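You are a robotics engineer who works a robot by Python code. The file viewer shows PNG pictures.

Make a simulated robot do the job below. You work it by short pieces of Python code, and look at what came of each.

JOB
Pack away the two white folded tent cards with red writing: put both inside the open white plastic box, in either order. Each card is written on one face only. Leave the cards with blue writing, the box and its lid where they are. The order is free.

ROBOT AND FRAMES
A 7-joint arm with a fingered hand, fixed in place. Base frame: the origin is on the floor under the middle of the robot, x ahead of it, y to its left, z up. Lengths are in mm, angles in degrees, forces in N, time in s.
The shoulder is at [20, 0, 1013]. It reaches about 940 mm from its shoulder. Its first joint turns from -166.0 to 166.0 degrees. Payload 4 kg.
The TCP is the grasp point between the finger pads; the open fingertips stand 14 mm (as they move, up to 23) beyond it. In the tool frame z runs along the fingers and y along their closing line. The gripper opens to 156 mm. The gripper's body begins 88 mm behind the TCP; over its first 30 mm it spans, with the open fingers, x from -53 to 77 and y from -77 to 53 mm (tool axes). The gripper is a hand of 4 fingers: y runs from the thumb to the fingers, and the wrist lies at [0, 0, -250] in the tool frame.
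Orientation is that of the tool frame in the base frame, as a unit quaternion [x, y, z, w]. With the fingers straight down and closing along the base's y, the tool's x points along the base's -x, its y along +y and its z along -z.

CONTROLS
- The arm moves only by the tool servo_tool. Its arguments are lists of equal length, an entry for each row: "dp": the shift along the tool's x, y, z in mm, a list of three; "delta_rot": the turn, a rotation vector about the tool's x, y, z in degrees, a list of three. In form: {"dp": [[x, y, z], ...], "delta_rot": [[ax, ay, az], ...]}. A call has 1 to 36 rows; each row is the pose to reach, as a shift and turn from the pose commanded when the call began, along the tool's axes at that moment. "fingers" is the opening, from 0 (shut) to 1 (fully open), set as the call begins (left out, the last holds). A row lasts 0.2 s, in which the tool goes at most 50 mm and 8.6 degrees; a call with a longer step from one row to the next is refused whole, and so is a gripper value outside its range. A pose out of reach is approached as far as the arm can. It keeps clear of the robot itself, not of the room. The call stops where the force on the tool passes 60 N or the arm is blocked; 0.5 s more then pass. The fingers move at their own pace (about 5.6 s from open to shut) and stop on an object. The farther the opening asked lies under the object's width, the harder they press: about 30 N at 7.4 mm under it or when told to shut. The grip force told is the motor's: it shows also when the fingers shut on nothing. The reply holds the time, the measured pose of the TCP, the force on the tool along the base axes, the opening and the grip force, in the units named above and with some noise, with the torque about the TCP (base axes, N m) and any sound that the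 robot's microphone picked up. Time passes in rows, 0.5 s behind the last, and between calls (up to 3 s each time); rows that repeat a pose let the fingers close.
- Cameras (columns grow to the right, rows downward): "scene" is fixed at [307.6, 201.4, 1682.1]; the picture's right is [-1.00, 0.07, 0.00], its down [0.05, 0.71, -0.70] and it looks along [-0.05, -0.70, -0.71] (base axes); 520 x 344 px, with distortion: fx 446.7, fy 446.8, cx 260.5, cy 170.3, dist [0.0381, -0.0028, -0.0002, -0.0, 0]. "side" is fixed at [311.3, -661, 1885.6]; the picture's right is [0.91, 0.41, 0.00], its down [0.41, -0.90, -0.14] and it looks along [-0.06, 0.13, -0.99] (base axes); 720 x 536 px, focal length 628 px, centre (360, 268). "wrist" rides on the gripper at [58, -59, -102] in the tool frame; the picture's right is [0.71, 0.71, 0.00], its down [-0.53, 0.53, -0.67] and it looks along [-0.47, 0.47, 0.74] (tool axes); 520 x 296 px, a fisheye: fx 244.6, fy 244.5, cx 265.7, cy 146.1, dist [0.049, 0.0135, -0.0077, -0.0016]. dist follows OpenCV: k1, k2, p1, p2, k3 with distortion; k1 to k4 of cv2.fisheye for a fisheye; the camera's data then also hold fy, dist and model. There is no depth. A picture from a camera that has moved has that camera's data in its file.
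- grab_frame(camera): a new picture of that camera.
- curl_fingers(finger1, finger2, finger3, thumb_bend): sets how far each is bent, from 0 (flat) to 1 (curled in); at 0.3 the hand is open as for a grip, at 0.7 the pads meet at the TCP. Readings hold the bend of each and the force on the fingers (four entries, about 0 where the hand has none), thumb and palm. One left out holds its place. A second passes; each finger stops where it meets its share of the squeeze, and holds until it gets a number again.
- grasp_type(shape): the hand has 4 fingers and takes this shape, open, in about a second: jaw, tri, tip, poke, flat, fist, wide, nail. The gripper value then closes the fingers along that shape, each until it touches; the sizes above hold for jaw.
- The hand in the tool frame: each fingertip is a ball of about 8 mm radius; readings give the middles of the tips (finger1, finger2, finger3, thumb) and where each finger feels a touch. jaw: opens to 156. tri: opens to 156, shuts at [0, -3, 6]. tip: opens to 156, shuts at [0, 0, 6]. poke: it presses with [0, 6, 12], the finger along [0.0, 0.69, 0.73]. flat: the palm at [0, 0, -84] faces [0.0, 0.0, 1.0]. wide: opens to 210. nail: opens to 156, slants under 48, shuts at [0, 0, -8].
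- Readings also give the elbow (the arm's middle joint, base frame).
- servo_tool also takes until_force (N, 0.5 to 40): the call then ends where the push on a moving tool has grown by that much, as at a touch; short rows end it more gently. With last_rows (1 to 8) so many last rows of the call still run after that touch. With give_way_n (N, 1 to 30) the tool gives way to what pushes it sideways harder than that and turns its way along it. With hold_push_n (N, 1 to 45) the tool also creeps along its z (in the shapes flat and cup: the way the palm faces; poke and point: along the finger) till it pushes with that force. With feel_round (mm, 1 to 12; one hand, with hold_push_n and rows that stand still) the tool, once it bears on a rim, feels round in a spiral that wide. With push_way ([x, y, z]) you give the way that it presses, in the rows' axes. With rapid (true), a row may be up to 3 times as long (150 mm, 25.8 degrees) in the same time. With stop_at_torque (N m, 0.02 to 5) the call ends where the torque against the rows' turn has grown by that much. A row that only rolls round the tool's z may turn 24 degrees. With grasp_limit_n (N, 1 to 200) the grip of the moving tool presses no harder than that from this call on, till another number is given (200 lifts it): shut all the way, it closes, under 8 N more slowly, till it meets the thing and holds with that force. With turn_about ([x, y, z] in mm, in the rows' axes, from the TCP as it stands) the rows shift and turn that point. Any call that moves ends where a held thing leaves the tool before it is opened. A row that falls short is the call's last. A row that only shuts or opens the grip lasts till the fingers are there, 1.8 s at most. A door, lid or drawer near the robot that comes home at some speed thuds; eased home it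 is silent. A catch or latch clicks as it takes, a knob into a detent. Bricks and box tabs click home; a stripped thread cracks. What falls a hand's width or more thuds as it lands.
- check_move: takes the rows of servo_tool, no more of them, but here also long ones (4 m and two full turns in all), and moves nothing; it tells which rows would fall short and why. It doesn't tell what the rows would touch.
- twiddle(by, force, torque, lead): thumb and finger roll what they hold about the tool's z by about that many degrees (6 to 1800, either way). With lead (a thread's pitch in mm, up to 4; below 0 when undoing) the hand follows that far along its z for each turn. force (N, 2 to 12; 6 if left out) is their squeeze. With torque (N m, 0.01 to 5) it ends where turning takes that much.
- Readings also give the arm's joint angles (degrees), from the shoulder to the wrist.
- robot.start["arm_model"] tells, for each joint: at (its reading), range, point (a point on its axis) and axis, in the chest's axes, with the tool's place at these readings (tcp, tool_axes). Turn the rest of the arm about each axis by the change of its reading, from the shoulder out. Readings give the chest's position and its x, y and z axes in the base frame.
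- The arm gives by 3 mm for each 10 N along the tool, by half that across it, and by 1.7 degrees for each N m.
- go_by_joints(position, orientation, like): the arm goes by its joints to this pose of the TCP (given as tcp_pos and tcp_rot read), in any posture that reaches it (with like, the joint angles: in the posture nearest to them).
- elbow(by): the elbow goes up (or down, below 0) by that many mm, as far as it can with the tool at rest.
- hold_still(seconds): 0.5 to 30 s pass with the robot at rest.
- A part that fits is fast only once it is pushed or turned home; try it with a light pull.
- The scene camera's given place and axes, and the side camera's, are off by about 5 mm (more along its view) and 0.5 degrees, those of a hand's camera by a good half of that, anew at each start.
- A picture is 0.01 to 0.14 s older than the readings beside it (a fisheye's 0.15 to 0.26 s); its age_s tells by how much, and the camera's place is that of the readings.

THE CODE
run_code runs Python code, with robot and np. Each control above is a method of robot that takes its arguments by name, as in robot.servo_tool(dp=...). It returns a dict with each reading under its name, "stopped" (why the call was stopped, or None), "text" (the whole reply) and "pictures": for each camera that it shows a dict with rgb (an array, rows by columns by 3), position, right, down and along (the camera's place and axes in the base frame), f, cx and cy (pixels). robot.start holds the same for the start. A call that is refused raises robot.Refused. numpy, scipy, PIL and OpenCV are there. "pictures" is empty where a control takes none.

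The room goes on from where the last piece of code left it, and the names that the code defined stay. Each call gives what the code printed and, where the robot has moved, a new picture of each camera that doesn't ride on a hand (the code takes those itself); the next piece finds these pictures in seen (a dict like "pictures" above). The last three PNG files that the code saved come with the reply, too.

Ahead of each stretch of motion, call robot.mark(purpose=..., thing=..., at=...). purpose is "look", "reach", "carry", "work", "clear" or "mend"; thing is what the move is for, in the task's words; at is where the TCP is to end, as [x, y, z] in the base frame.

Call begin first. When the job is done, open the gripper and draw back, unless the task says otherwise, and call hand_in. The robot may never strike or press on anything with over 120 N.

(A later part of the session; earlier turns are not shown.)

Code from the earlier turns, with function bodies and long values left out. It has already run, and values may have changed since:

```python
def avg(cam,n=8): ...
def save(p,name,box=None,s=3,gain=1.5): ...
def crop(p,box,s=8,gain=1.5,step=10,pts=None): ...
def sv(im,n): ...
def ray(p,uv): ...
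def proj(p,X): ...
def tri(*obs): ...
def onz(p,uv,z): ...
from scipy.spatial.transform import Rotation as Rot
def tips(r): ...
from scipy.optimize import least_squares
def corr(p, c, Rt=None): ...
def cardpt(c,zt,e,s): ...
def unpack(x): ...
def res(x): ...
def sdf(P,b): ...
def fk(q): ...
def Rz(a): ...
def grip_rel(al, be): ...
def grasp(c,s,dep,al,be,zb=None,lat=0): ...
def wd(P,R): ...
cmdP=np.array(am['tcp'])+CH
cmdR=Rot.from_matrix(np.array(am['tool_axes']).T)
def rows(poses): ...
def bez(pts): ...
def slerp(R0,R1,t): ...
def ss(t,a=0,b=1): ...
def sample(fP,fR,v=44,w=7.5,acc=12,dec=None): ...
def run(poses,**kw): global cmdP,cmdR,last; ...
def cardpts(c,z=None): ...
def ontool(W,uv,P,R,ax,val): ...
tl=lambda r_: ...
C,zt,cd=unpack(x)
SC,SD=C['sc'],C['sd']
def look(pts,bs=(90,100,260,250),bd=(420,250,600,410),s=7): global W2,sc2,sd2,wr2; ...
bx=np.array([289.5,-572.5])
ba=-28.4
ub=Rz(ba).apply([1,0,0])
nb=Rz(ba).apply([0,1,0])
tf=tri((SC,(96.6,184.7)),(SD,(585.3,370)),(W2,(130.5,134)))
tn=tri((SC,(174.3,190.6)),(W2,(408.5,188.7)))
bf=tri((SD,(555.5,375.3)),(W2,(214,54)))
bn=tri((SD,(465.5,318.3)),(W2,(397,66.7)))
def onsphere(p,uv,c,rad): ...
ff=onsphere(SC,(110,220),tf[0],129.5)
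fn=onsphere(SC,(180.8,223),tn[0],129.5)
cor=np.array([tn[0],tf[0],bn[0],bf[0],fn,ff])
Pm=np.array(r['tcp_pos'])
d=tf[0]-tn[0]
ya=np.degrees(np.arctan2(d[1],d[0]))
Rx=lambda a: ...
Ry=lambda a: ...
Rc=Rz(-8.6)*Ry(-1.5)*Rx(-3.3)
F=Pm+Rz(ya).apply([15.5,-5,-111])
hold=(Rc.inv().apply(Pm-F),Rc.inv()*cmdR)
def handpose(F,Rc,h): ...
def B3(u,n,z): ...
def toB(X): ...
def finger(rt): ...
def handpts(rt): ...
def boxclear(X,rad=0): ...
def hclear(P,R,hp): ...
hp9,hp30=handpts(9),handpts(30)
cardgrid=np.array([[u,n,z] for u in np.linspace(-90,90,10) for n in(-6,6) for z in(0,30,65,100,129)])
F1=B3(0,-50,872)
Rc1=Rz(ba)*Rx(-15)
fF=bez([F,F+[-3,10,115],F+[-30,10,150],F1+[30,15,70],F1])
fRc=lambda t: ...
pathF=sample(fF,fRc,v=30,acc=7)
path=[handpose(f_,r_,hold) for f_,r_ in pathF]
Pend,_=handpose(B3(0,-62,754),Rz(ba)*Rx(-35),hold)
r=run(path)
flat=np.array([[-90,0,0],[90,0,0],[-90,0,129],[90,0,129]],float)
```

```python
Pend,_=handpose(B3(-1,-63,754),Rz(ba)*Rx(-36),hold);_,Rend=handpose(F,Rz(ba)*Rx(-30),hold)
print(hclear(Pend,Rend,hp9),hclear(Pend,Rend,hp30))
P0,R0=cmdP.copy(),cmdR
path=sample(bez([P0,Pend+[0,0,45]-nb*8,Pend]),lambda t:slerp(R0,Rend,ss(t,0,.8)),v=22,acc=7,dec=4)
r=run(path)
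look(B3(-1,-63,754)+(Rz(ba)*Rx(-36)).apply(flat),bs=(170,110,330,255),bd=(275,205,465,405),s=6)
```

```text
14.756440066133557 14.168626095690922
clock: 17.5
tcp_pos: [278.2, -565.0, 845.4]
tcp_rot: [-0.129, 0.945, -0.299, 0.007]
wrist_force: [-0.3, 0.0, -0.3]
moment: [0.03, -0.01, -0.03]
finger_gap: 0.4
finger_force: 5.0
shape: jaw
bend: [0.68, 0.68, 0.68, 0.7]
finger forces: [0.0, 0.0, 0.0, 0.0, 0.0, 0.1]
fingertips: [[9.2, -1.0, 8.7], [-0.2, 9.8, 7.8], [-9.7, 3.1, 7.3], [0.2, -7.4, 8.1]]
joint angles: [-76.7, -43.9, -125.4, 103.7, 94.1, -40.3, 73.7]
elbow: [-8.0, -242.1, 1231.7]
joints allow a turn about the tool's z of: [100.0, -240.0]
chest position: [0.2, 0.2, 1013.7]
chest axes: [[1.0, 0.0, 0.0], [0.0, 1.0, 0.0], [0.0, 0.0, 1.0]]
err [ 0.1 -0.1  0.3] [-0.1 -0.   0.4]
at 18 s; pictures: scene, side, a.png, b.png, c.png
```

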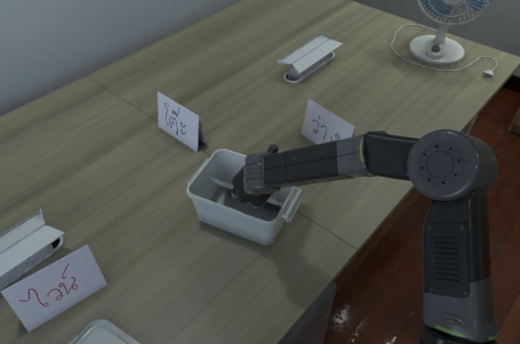

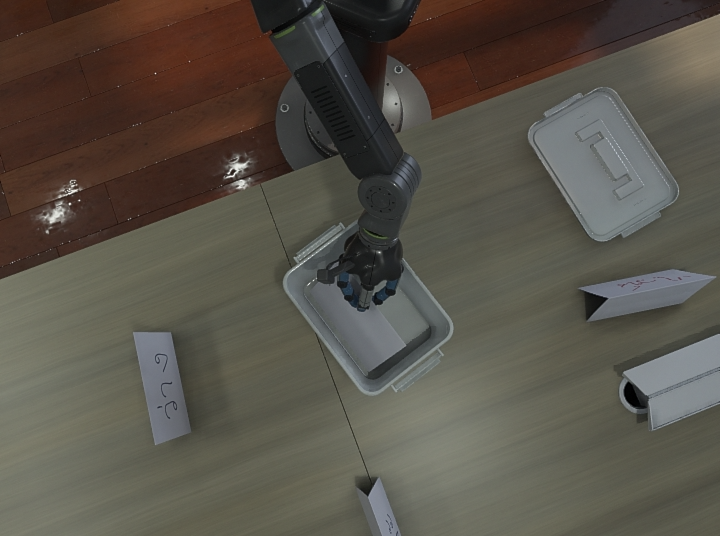

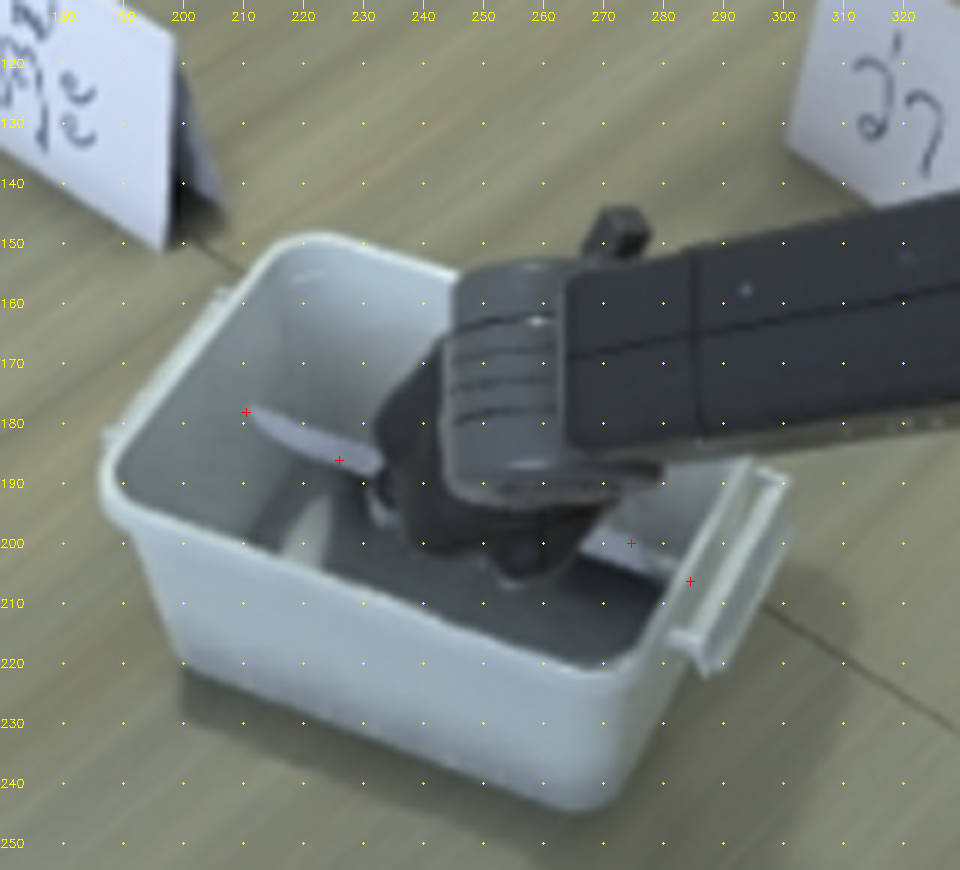

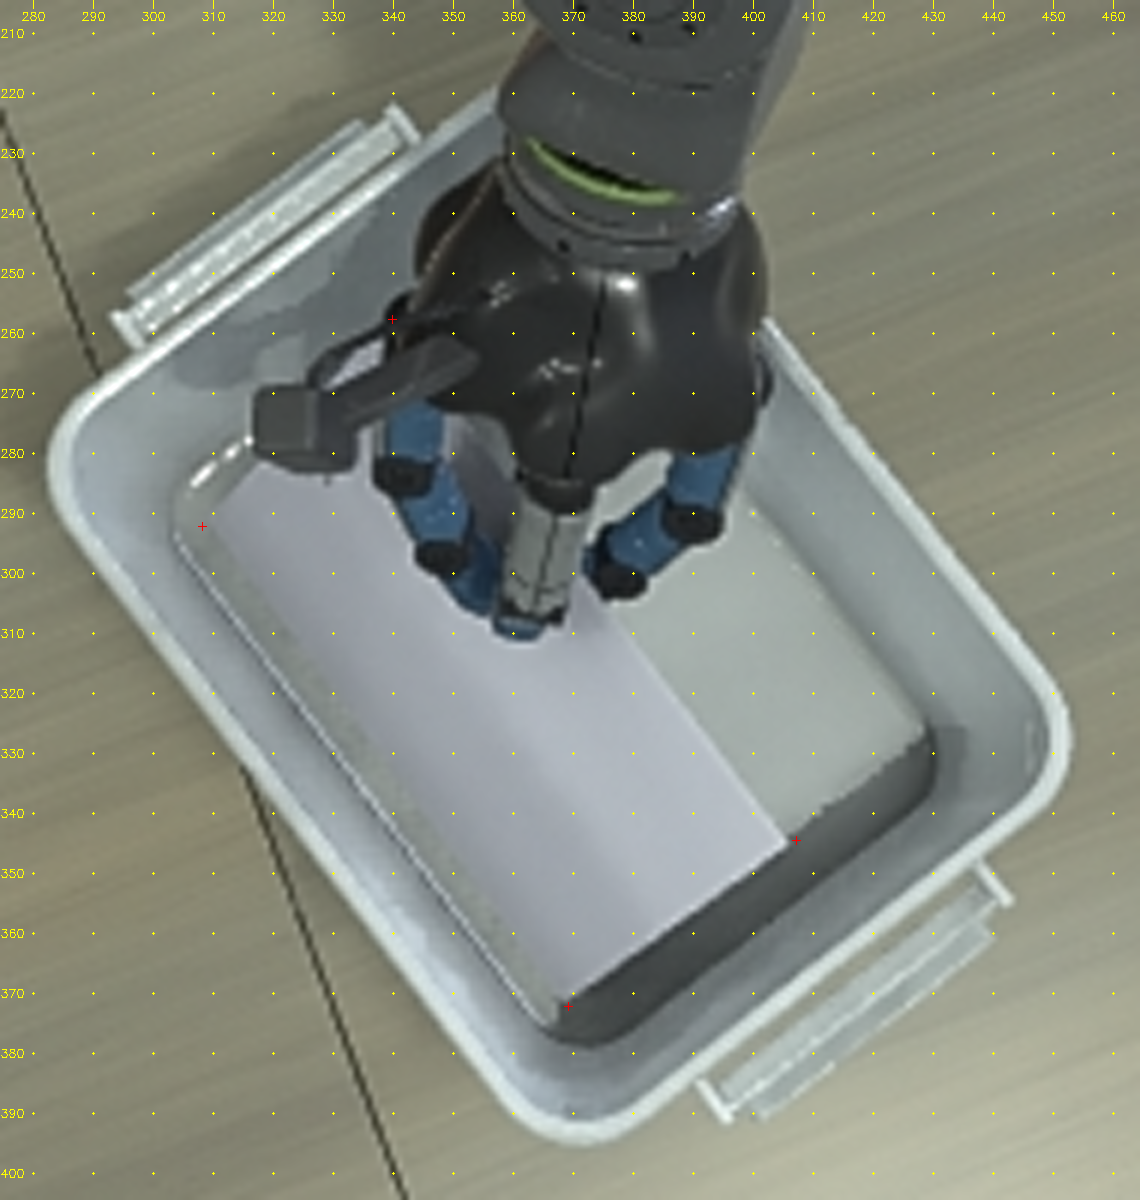

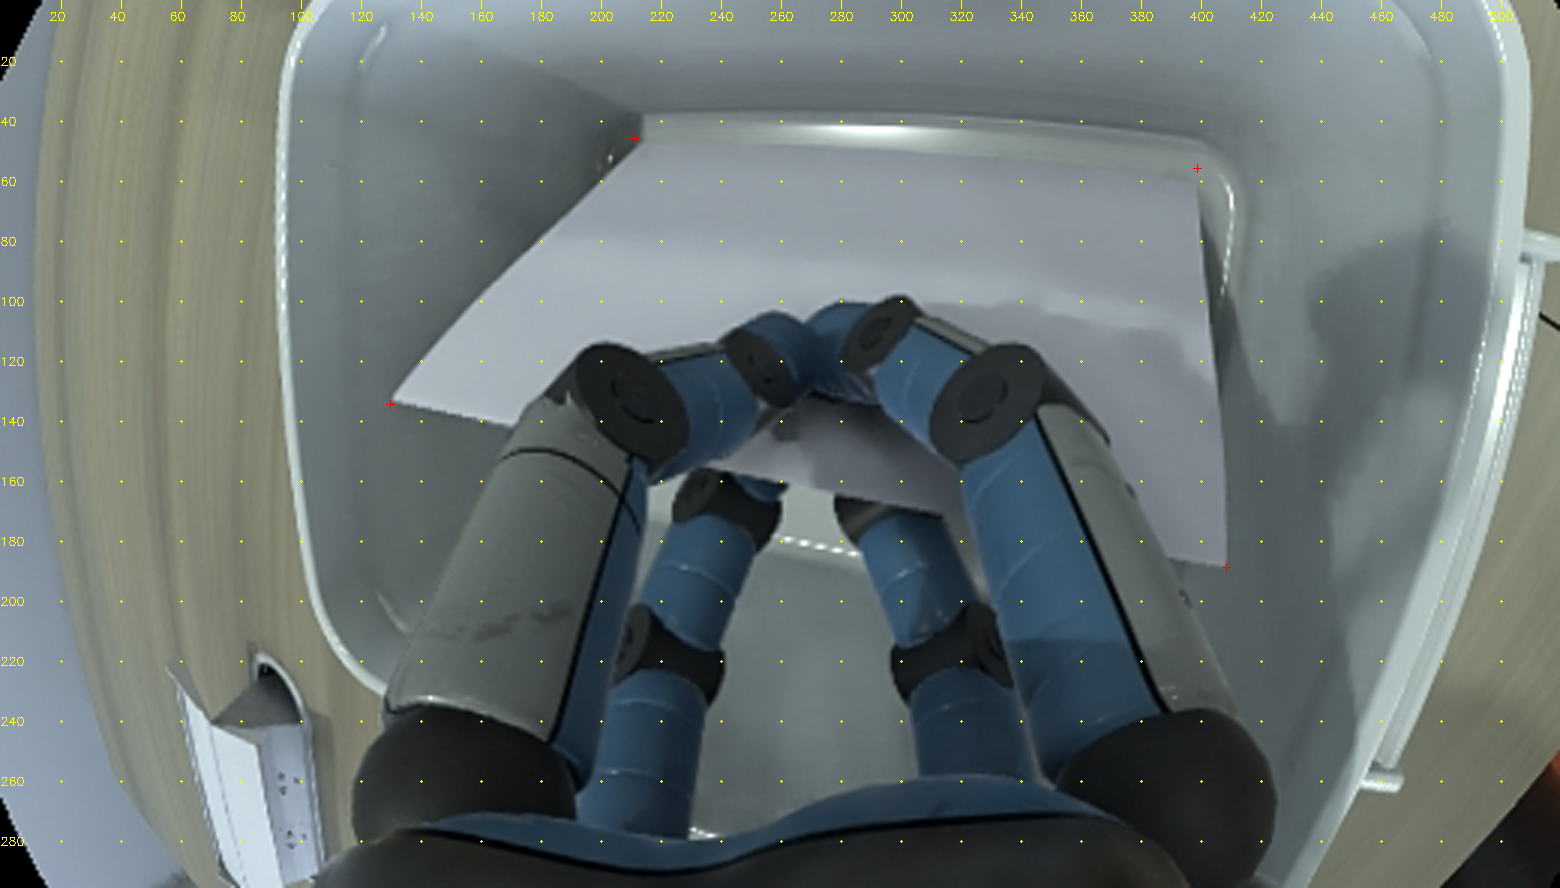

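```python
P0,R0=cmdP.copy(),cmdR
Pout=P0+nb*38+ub*5+[0,0,85]
path=sample(bez([P0,P0+nb*22+[0,0,35],Pout]),lambda t:R0,v=22,acc=6,dec=8)
print([round(hclear(P,R,hp30)) for P,R in path])
robot.mark(purpose='clear',thing='first tent card with red writing',at=Pout.tolist())
r=run([(P0,R0)],fingers=0.28)
r=run(path)
look(np.array([B3(0,0,753)]),bs=(170,110,330,255),bd=(275,205,465,405),s=6)
```

```text
[13, 11, 8, 7, 16, 24, 31, 34]
clock: 18.5
tcp_pos: [278.0, -565.0, 845.1]
tcp_rot: [-0.13, 0.945, -0.299, 0.008]
wrist_force: [0.6, 0.9, 0.2]
mean force: [0.05, 0.07, -0.07]
moment: [0.01, -0.01, 0.01]
finger_gap: 44.1
finger_force: 0.0
shape: jaw
bend: [0.59, 0.59, 0.59, 0.59]
finger forces: [0.0, 0.0, 0.0, 0.0, 0.1, 0.0]
fingertips: [[29.9, -0.3, 6.8], [0.8, 29.8, 5.7], [-29.6, 0.5, 6.2], [0.0, -29.8, 6.2]]
joint angles: [-76.7, -43.9, -125.5, 103.7, 94.0, -40.3, 73.7]
elbow: [-8.0, -242.1, 1231.7]
joints allow a turn about the tool's z of: [100.0, -240.0]
chest position: [0.2, 0.2, 1013.7]
chest axes: [[1.0, 0.0, 0.0], [0.0, 1.0, 0.0], [0.0, 0.0, 1.0]]
err [-0.1 -0.1  0. ] [-0.1 -0.1  0.3]
clock: 20.6
tcp_pos: [300.6, -533.0, 928.6]
tcp_rot: [-0.13, 0.945, -0.299, 0.008]
wrist_force: [-0.1, -0.4, -0.4]
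moment: [0.0, -0.03, 0.01]
finger_gap: 43.7
finger_force: 0.1
shape: jaw
bend: [0.59, 0.59, 0.59, 0.59]
finger forces: [0.0, 0.0, 0.0, 0.0, 0.1, 0.1]
fingertips: [[29.9, -0.3, 6.8], [0.8, 29.8, 5.7], [-29.6, 0.5, 6.2], [0.0, -29.8, 6.2]]
joint angles: [-73.8, -35.0, -116.7, 103.9, 107.5, -46.0, 66.4]
elbow: [-3.3, -203.8, 1271.2]
joints allow a turn about the tool's z of: [110.0, -240.0]
chest position: [0.2, 0.2, 1013.7]
chest axes: [[1.0, 0.0, 0.0], [0.0, 1.0, 0.0], [0.0, 0.0, 1.0]]
err [-0.   0.8 -1.5] [-0.1 -0.1  0.3]
at 21 s; pictures: scene, side, a.png, b.png, c.png
```

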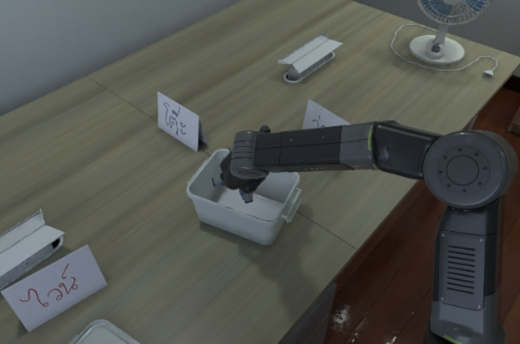

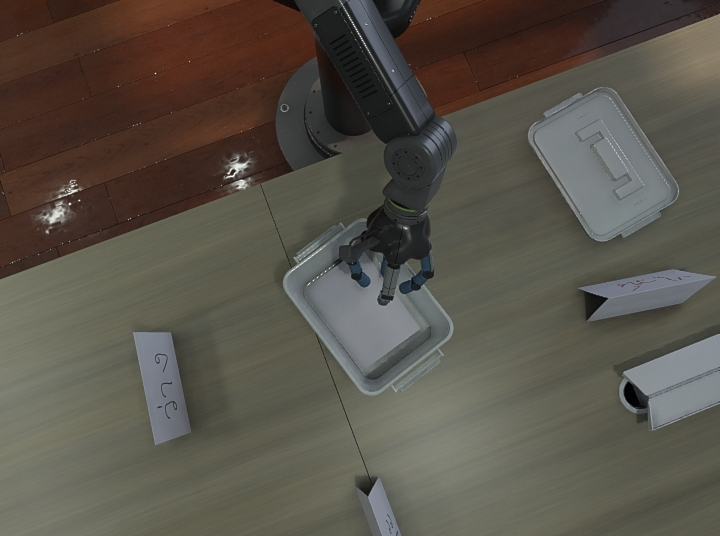

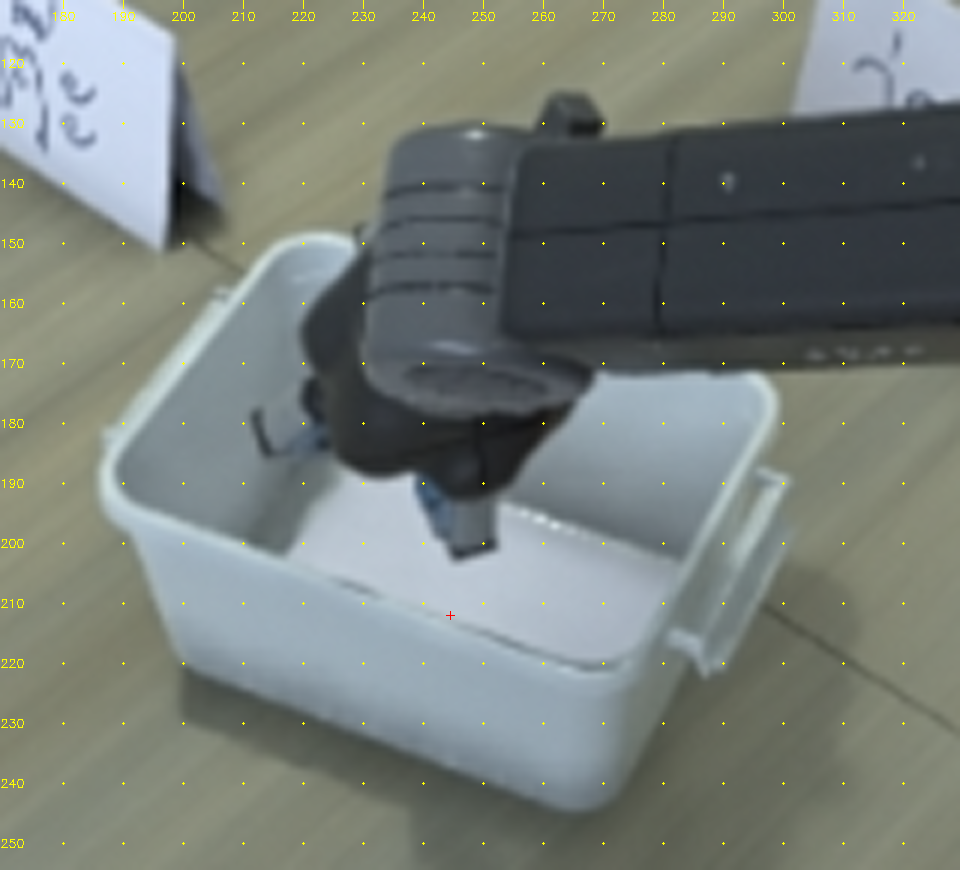

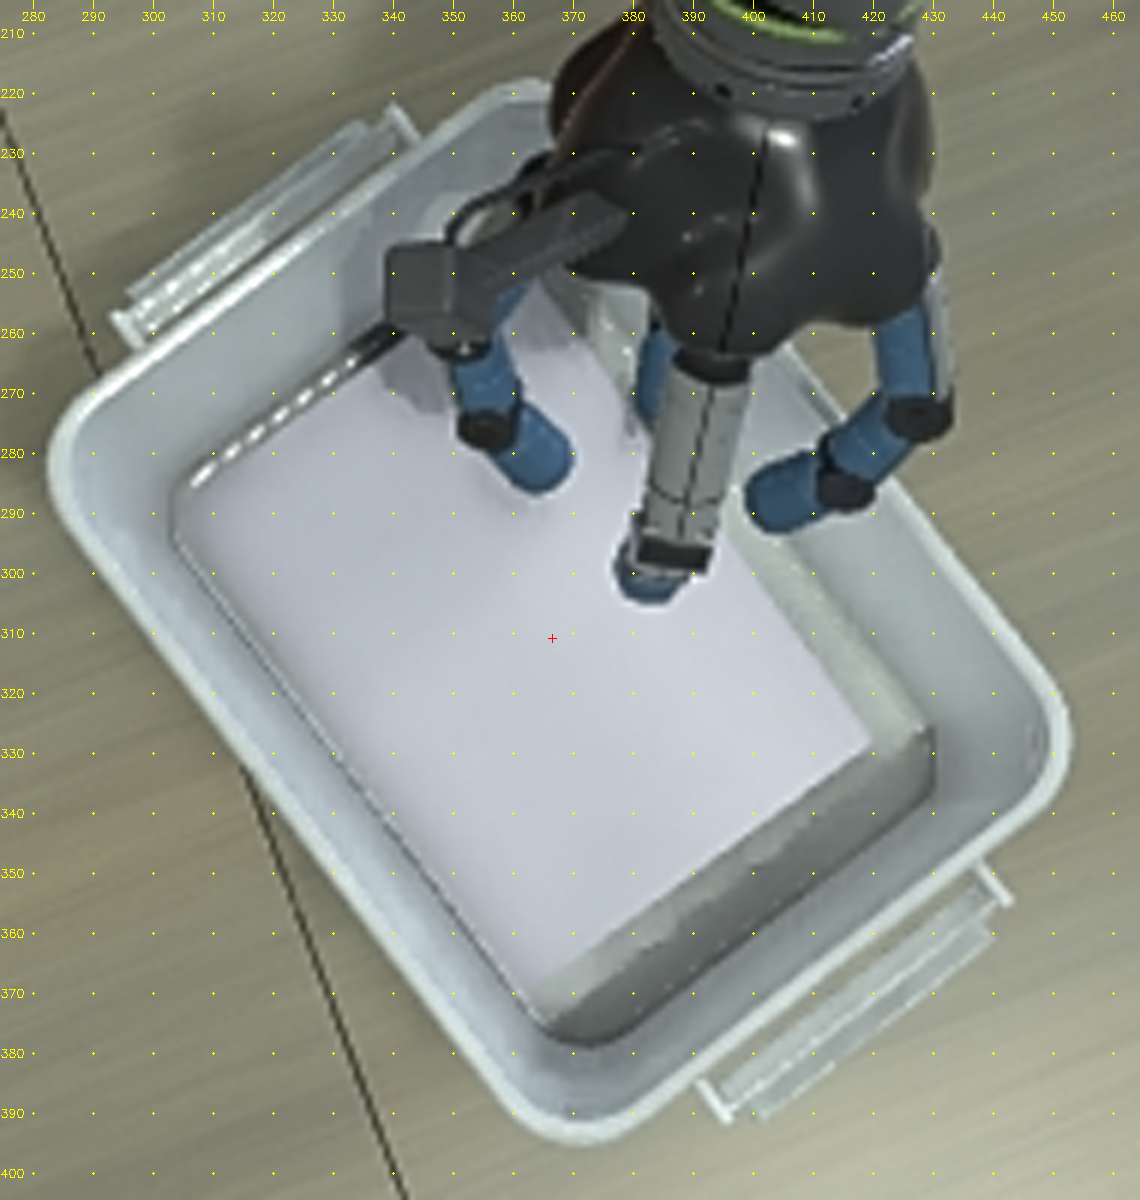

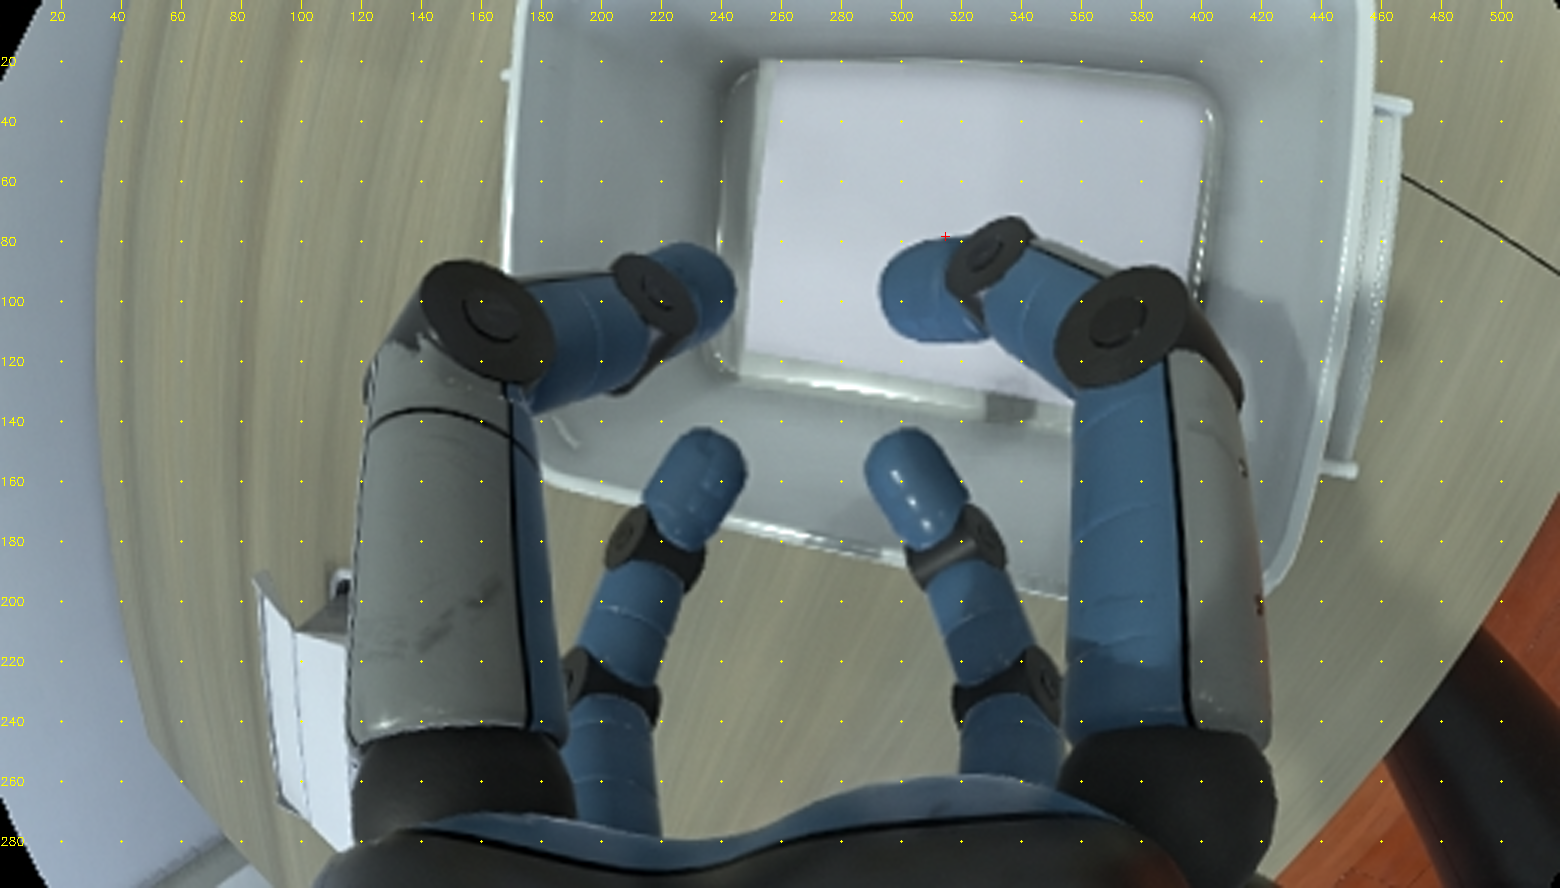

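```python
for s,al,be in[(-12,22,18),(-12,25,18),(-15,25,17),(-15,28,16),(-15,22,20),(-15,25,20)]:
    P,R=grasp(cd['B'],s,23,al,be,lat=2);print(s,al,be,P,[round(wd(P+[0,0,h],R)) for h in(0,40,80)])
PB,RB=grasp(cd['B'],-15,23,26,18,lat=2);uB=Rz(cd['B'][2]).apply([1,0,0]);nB=Rz(cd['B'][2]).apply([0,1,0])
P0,R0=cmdP.copy(),cmdR
up=np.array([0,0,.85])-.52*uB
path=sample(bez([P0,P0+[110,50,60],PB+170*up,PB+110*up,PB+55*up,PB]),lambda t:slerp(R0,RB,ss(t,0,.6)),v=42,acc=12,dec=4)
hp40=handpts(40)
cg=np.array([cardpt(cd['B'],zt,e,s) for e in np.linspace(-1,1,60) for s in np.linspace(-1,1,81)])
from scipy.spatial import cKDTree
kd=cKDTree(cg)
for P,R in path: print(P,round(wd(P,R)),round(hclear(P,R,hp40)),round((kd.query(P+R.apply(hp40[:,:3]))[0]-hp40[:,3]).min()),round((P-PB)@nB))
print(robot.check_move(**rows(path))['text'])
sv(crop(sd2,(560,250,720,340),7,pts=proj(SD,cardpts(cd['B']))),'b.png')
```

```text
-12 22 18 [ 702.2 -356.9  853.6] [665, 670, 677]
-12 25 18 [ 702.2 -356.9  853.6] [660, 665, 671]
-15 25 17 [ 699.8 -358.7  853.6] [663, 667, 674]
-15 28 16 [ 699.8 -358.7  853.6] [662, 666, 673]
-15 22 20 [ 699.8 -358.7  853.6] [656, 661, 668]
-15 25 20 [ 699.8 -358.7  853.6] [651, 656, 663]
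[ 307.1 -530.9  933.5] 487 31 291 86
[ 323.5 -523.8  941. ] 492 33 277 83
[ 350.6 -512.4  950.9] 501 43 255 76
[ 387.  -497.8  960.9] 512 62 224 67
[ 424.9 -482.8  968. ] 526 84 193 57
[ 459.5 -469.4  972.1] 540 95 168 48
[ 490.2 -457.4  973.8] 554 108 144 40
[ 518.6 -446.3  973.5] 569 125 124 33
[ 545.5 -435.6  971.4] 585 141 107 26
[ 571.9 -424.9  967.2] 603 160 93 20
[ 597.7 -414.1  960.2] 621 179 82 14
[ 625.4 -401.9  948.1] 638 198 56 8
[ 648.2 -390.9  932.3] 645 214 34 4
[ 664.8 -381.8  914.6] 650 222 22 1
[ 676.6 -374.6  897.5] 652 227 17 0
[ 685.1 -368.9  882.4] 654 231 13 0
[ 691.4 -364.6  870.3] 655 233 10 0
[ 695.8 -361.4  861.4] 656 234 7 0
[ 698.6 -359.5  855.9] 657 235 6 0
[ 699.8 -358.7  853.6] 657 235 6 0
every row is in reach
fingertips at the last pose, as now bent (base frame): [[697.0, -388.0, 844.0], [678.0, -352.0, 833.0], [709.0, -330.0, 851.0], [728.0, -366.0, 863.0]]
at 21 s; pictures: scene, side, b.png
```

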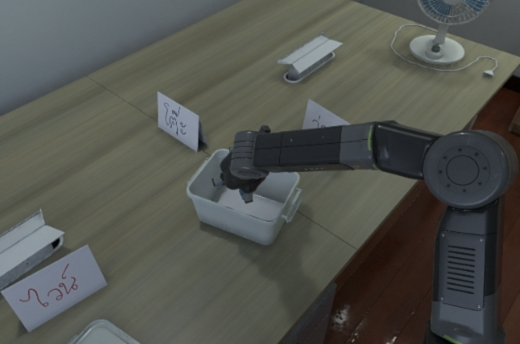

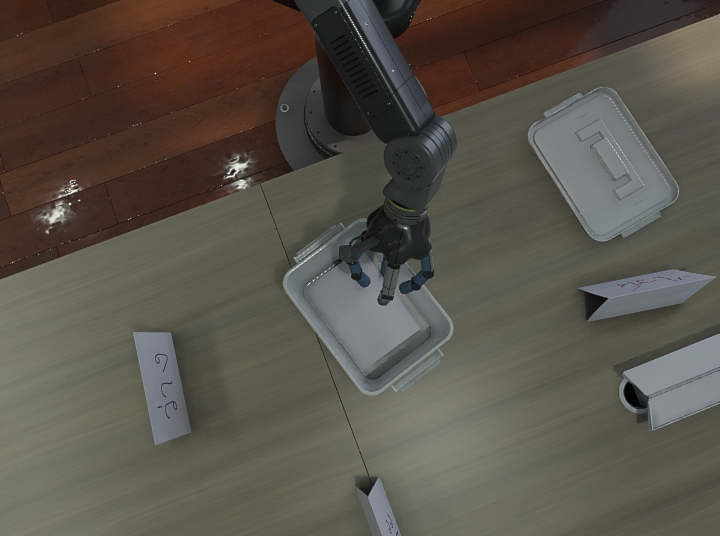

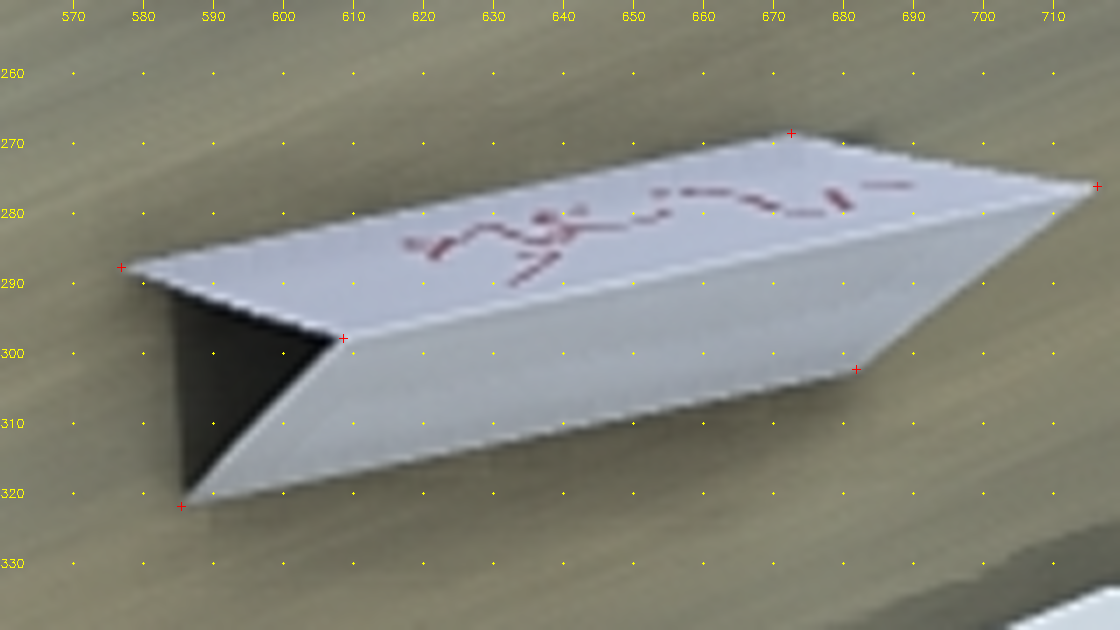

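```python
PB,RB=grasp(cd['B'],-15,23,26,15,lat=1.5);print(wd(PB,RB))
path=sample(bez([P0,P0+[110,50,60],PB+170*up,PB+110*up,PB+55*up,PB]),lambda t:slerp(R0,RB,ss(t,0,.6)),v=42,acc=12,dec=4)
ck=robot.check_move(**rows(path))['text'];assert ck.startswith('every row'),ck
robot.mark(purpose='reach',thing='second tent card with red writing',at=PB.tolist())
r=run(path,fingers=0.41)
look(cardpts(cd['B']),bs=(0,210,160,344),bd=(550,220,720,350))
```

```text
669.0857732734767
clock: 24.9
tcp_pos: [699.5, -359.3, 852.7]
tcp_rot: [-0.601, 0.757, -0.146, 0.212]
wrist_force: [0.4, -0.5, -0.7]
moment: [-0.02, 0.0, 0.02]
finger_gap: 64.7
finger_force: 0.0
shape: jaw
bend: [0.54, 0.54, 0.54, 0.53]
finger forces: [0.0, 0.0, 0.0, 0.0, 0.0, 0.0]
fingertips: [[40.2, 0.0, 4.8], [-0.4, 40.5, 5.8], [-40.0, 0.7, 6.0], [0.1, -40.3, 6.0]]
joint angles: [-124.0, -78.7, -104.2, 43.9, 117.9, -60.3, -3.4]
elbow: [231.7, -245.6, 1067.4]
joints allow a turn about the tool's z of: [180.0, -170.0]
chest position: [0.2, 0.2, 1013.7]
chest axes: [[1.0, 0.0, 0.0], [0.0, 1.0, 0.0], [0.0, 0.0, 1.0]]
err [-0.6 -0.2 -0.9] [ 0.1 -0.  -0.1]
at 25 s; pictures: scene, side, a.png, b.png, c.png
```

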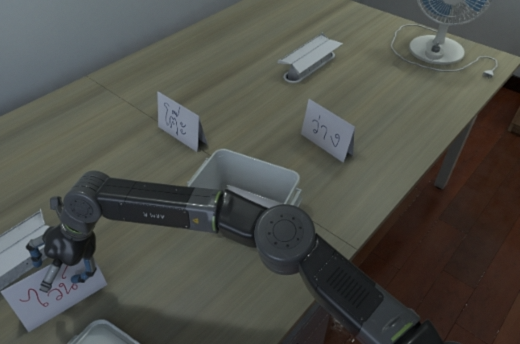

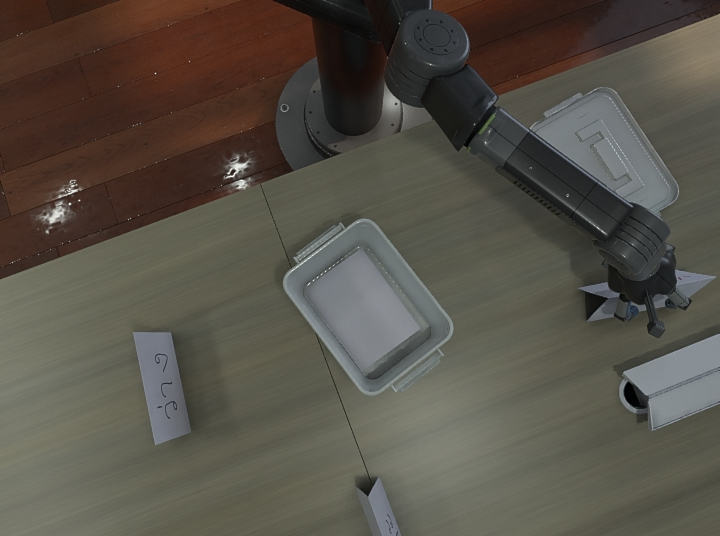

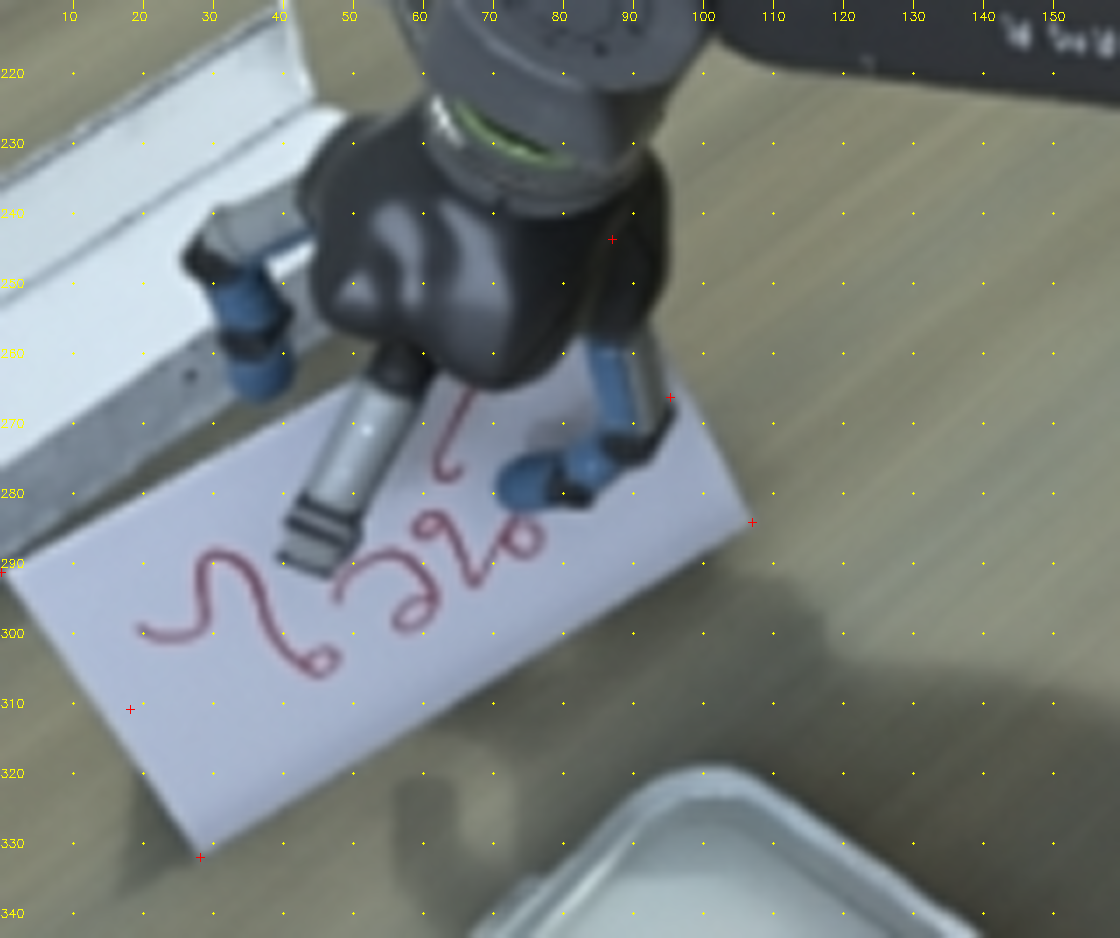

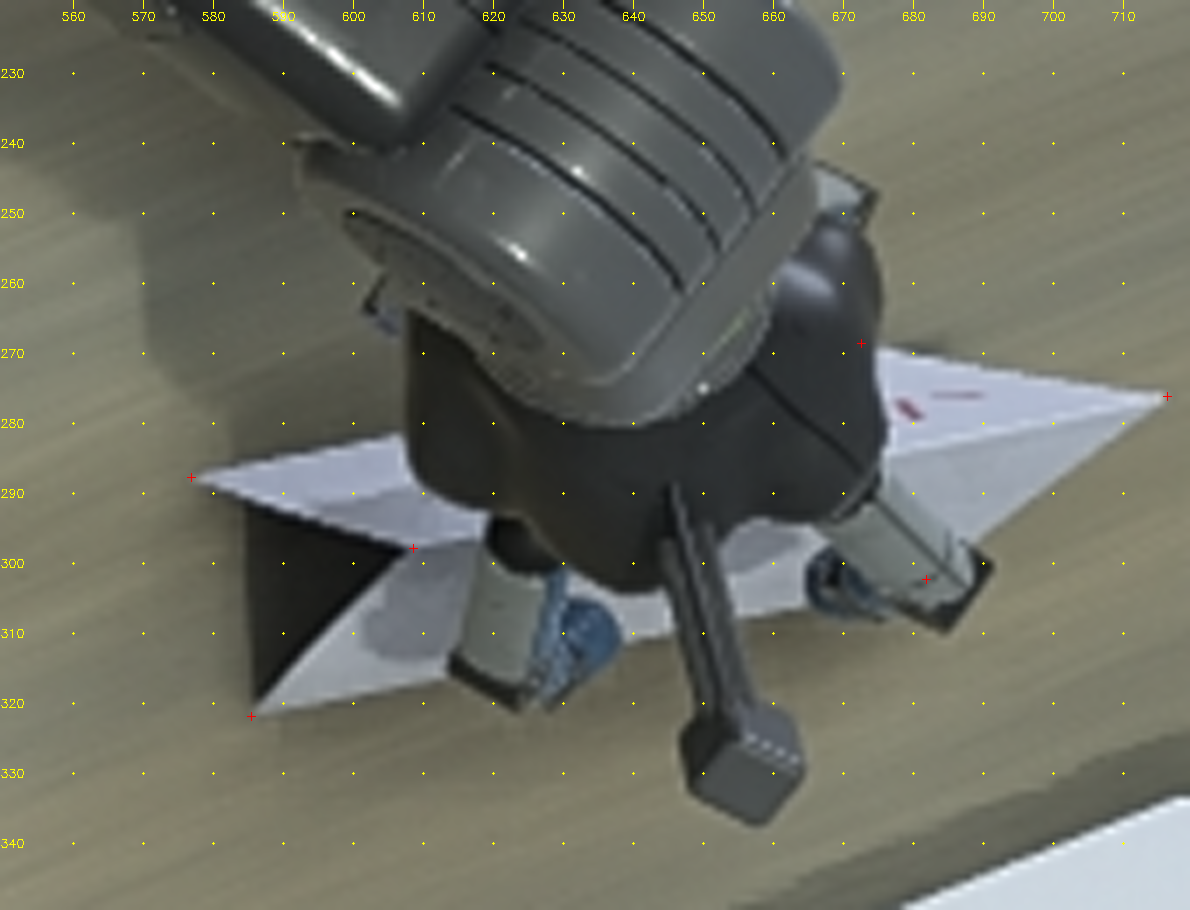

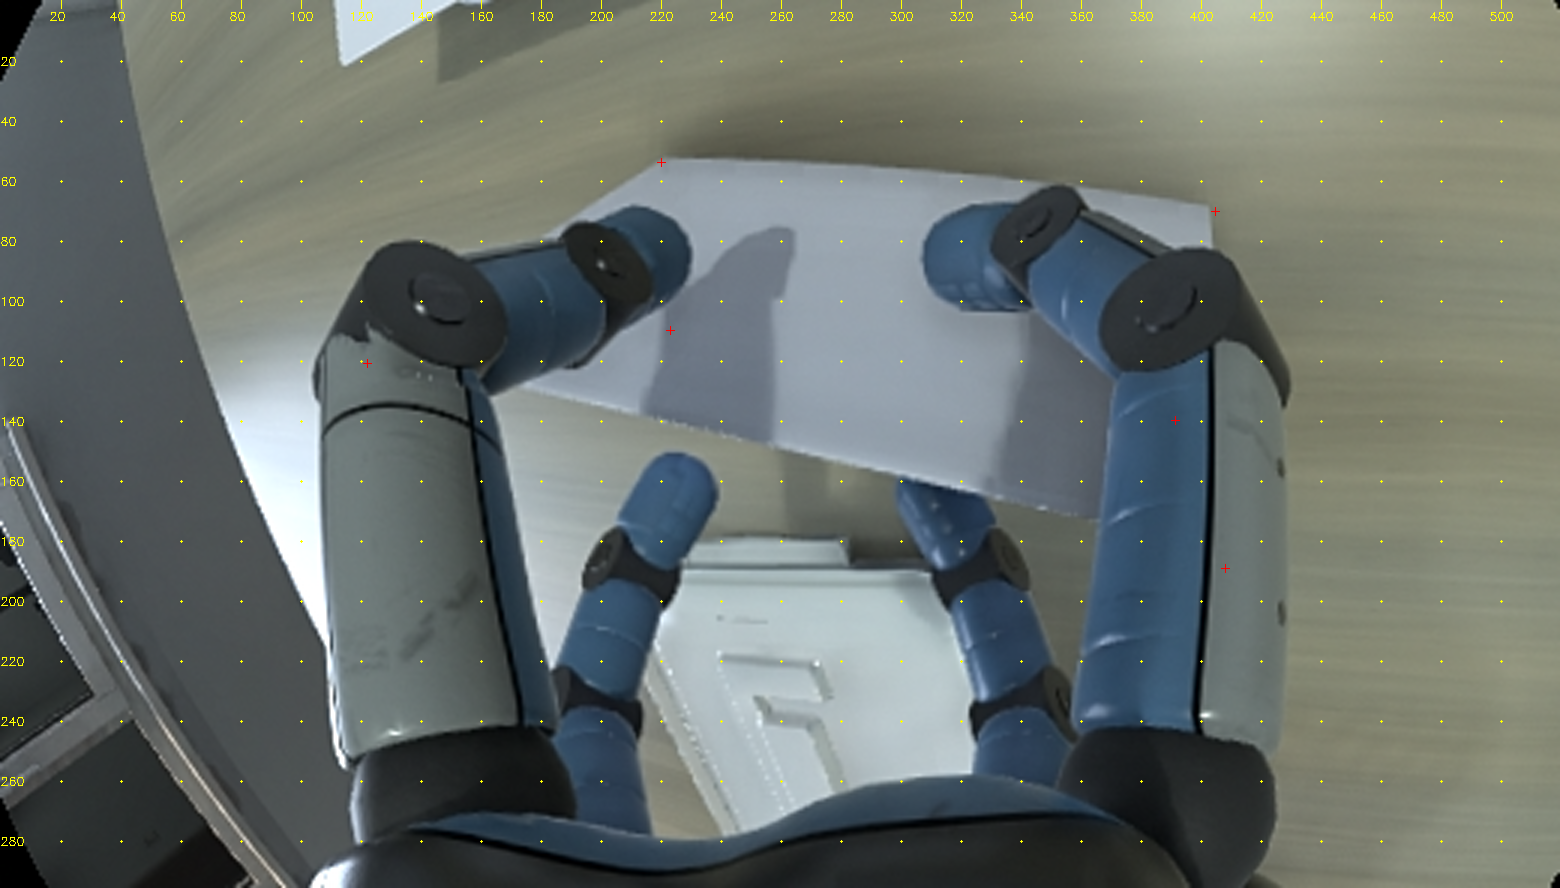

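```python
r=run([(PB,RB)]*3,fingers=0,grasp_limit_n=5)
look(cardpts(cd['B']),bs=(0,210,160,344),bd=(550,220,720,350))
```

```text
clock: 28.2
tcp_pos: [699.6, -359.2, 852.6]
tcp_rot: [-0.601, 0.757, -0.146, 0.212]
wrist_force: [-0.1, -0.7, 0.5]
mean force: [-0.02, -0.08, -0.01]
moment: [0.01, -0.03, -0.01]
finger_gap: 0.0
finger_force: 4.7
shape: jaw
bend: [0.68, 0.68, 0.68, 0.7]
finger forces: [0.1, 0.0, 0.0, 0.0, 0.0, 0.1]
fingertips: [[8.8, -0.9, 9.8], [-1.3, 8.5, 8.4], [-10.2, 0.9, 9.1], [0.6, -7.0, 8.0]]
joint angles: [-124.0, -78.7, -104.2, 43.9, 117.9, -60.3, -3.4]
elbow: [231.7, -245.6, 1067.4]
joints allow a turn about the tool's z of: [180.0, -170.0]
chest position: [0.2, 0.2, 1013.7]
chest axes: [[1.0, 0.0, 0.0], [0.0, 1.0, 0.0], [0.0, 0.0, 1.0]]
err [-0.5 -0.1 -1. ] [ 0.1 -0.  -0.1]
at 28 s; pictures: scene, side, a.png, b.png, c.png
```

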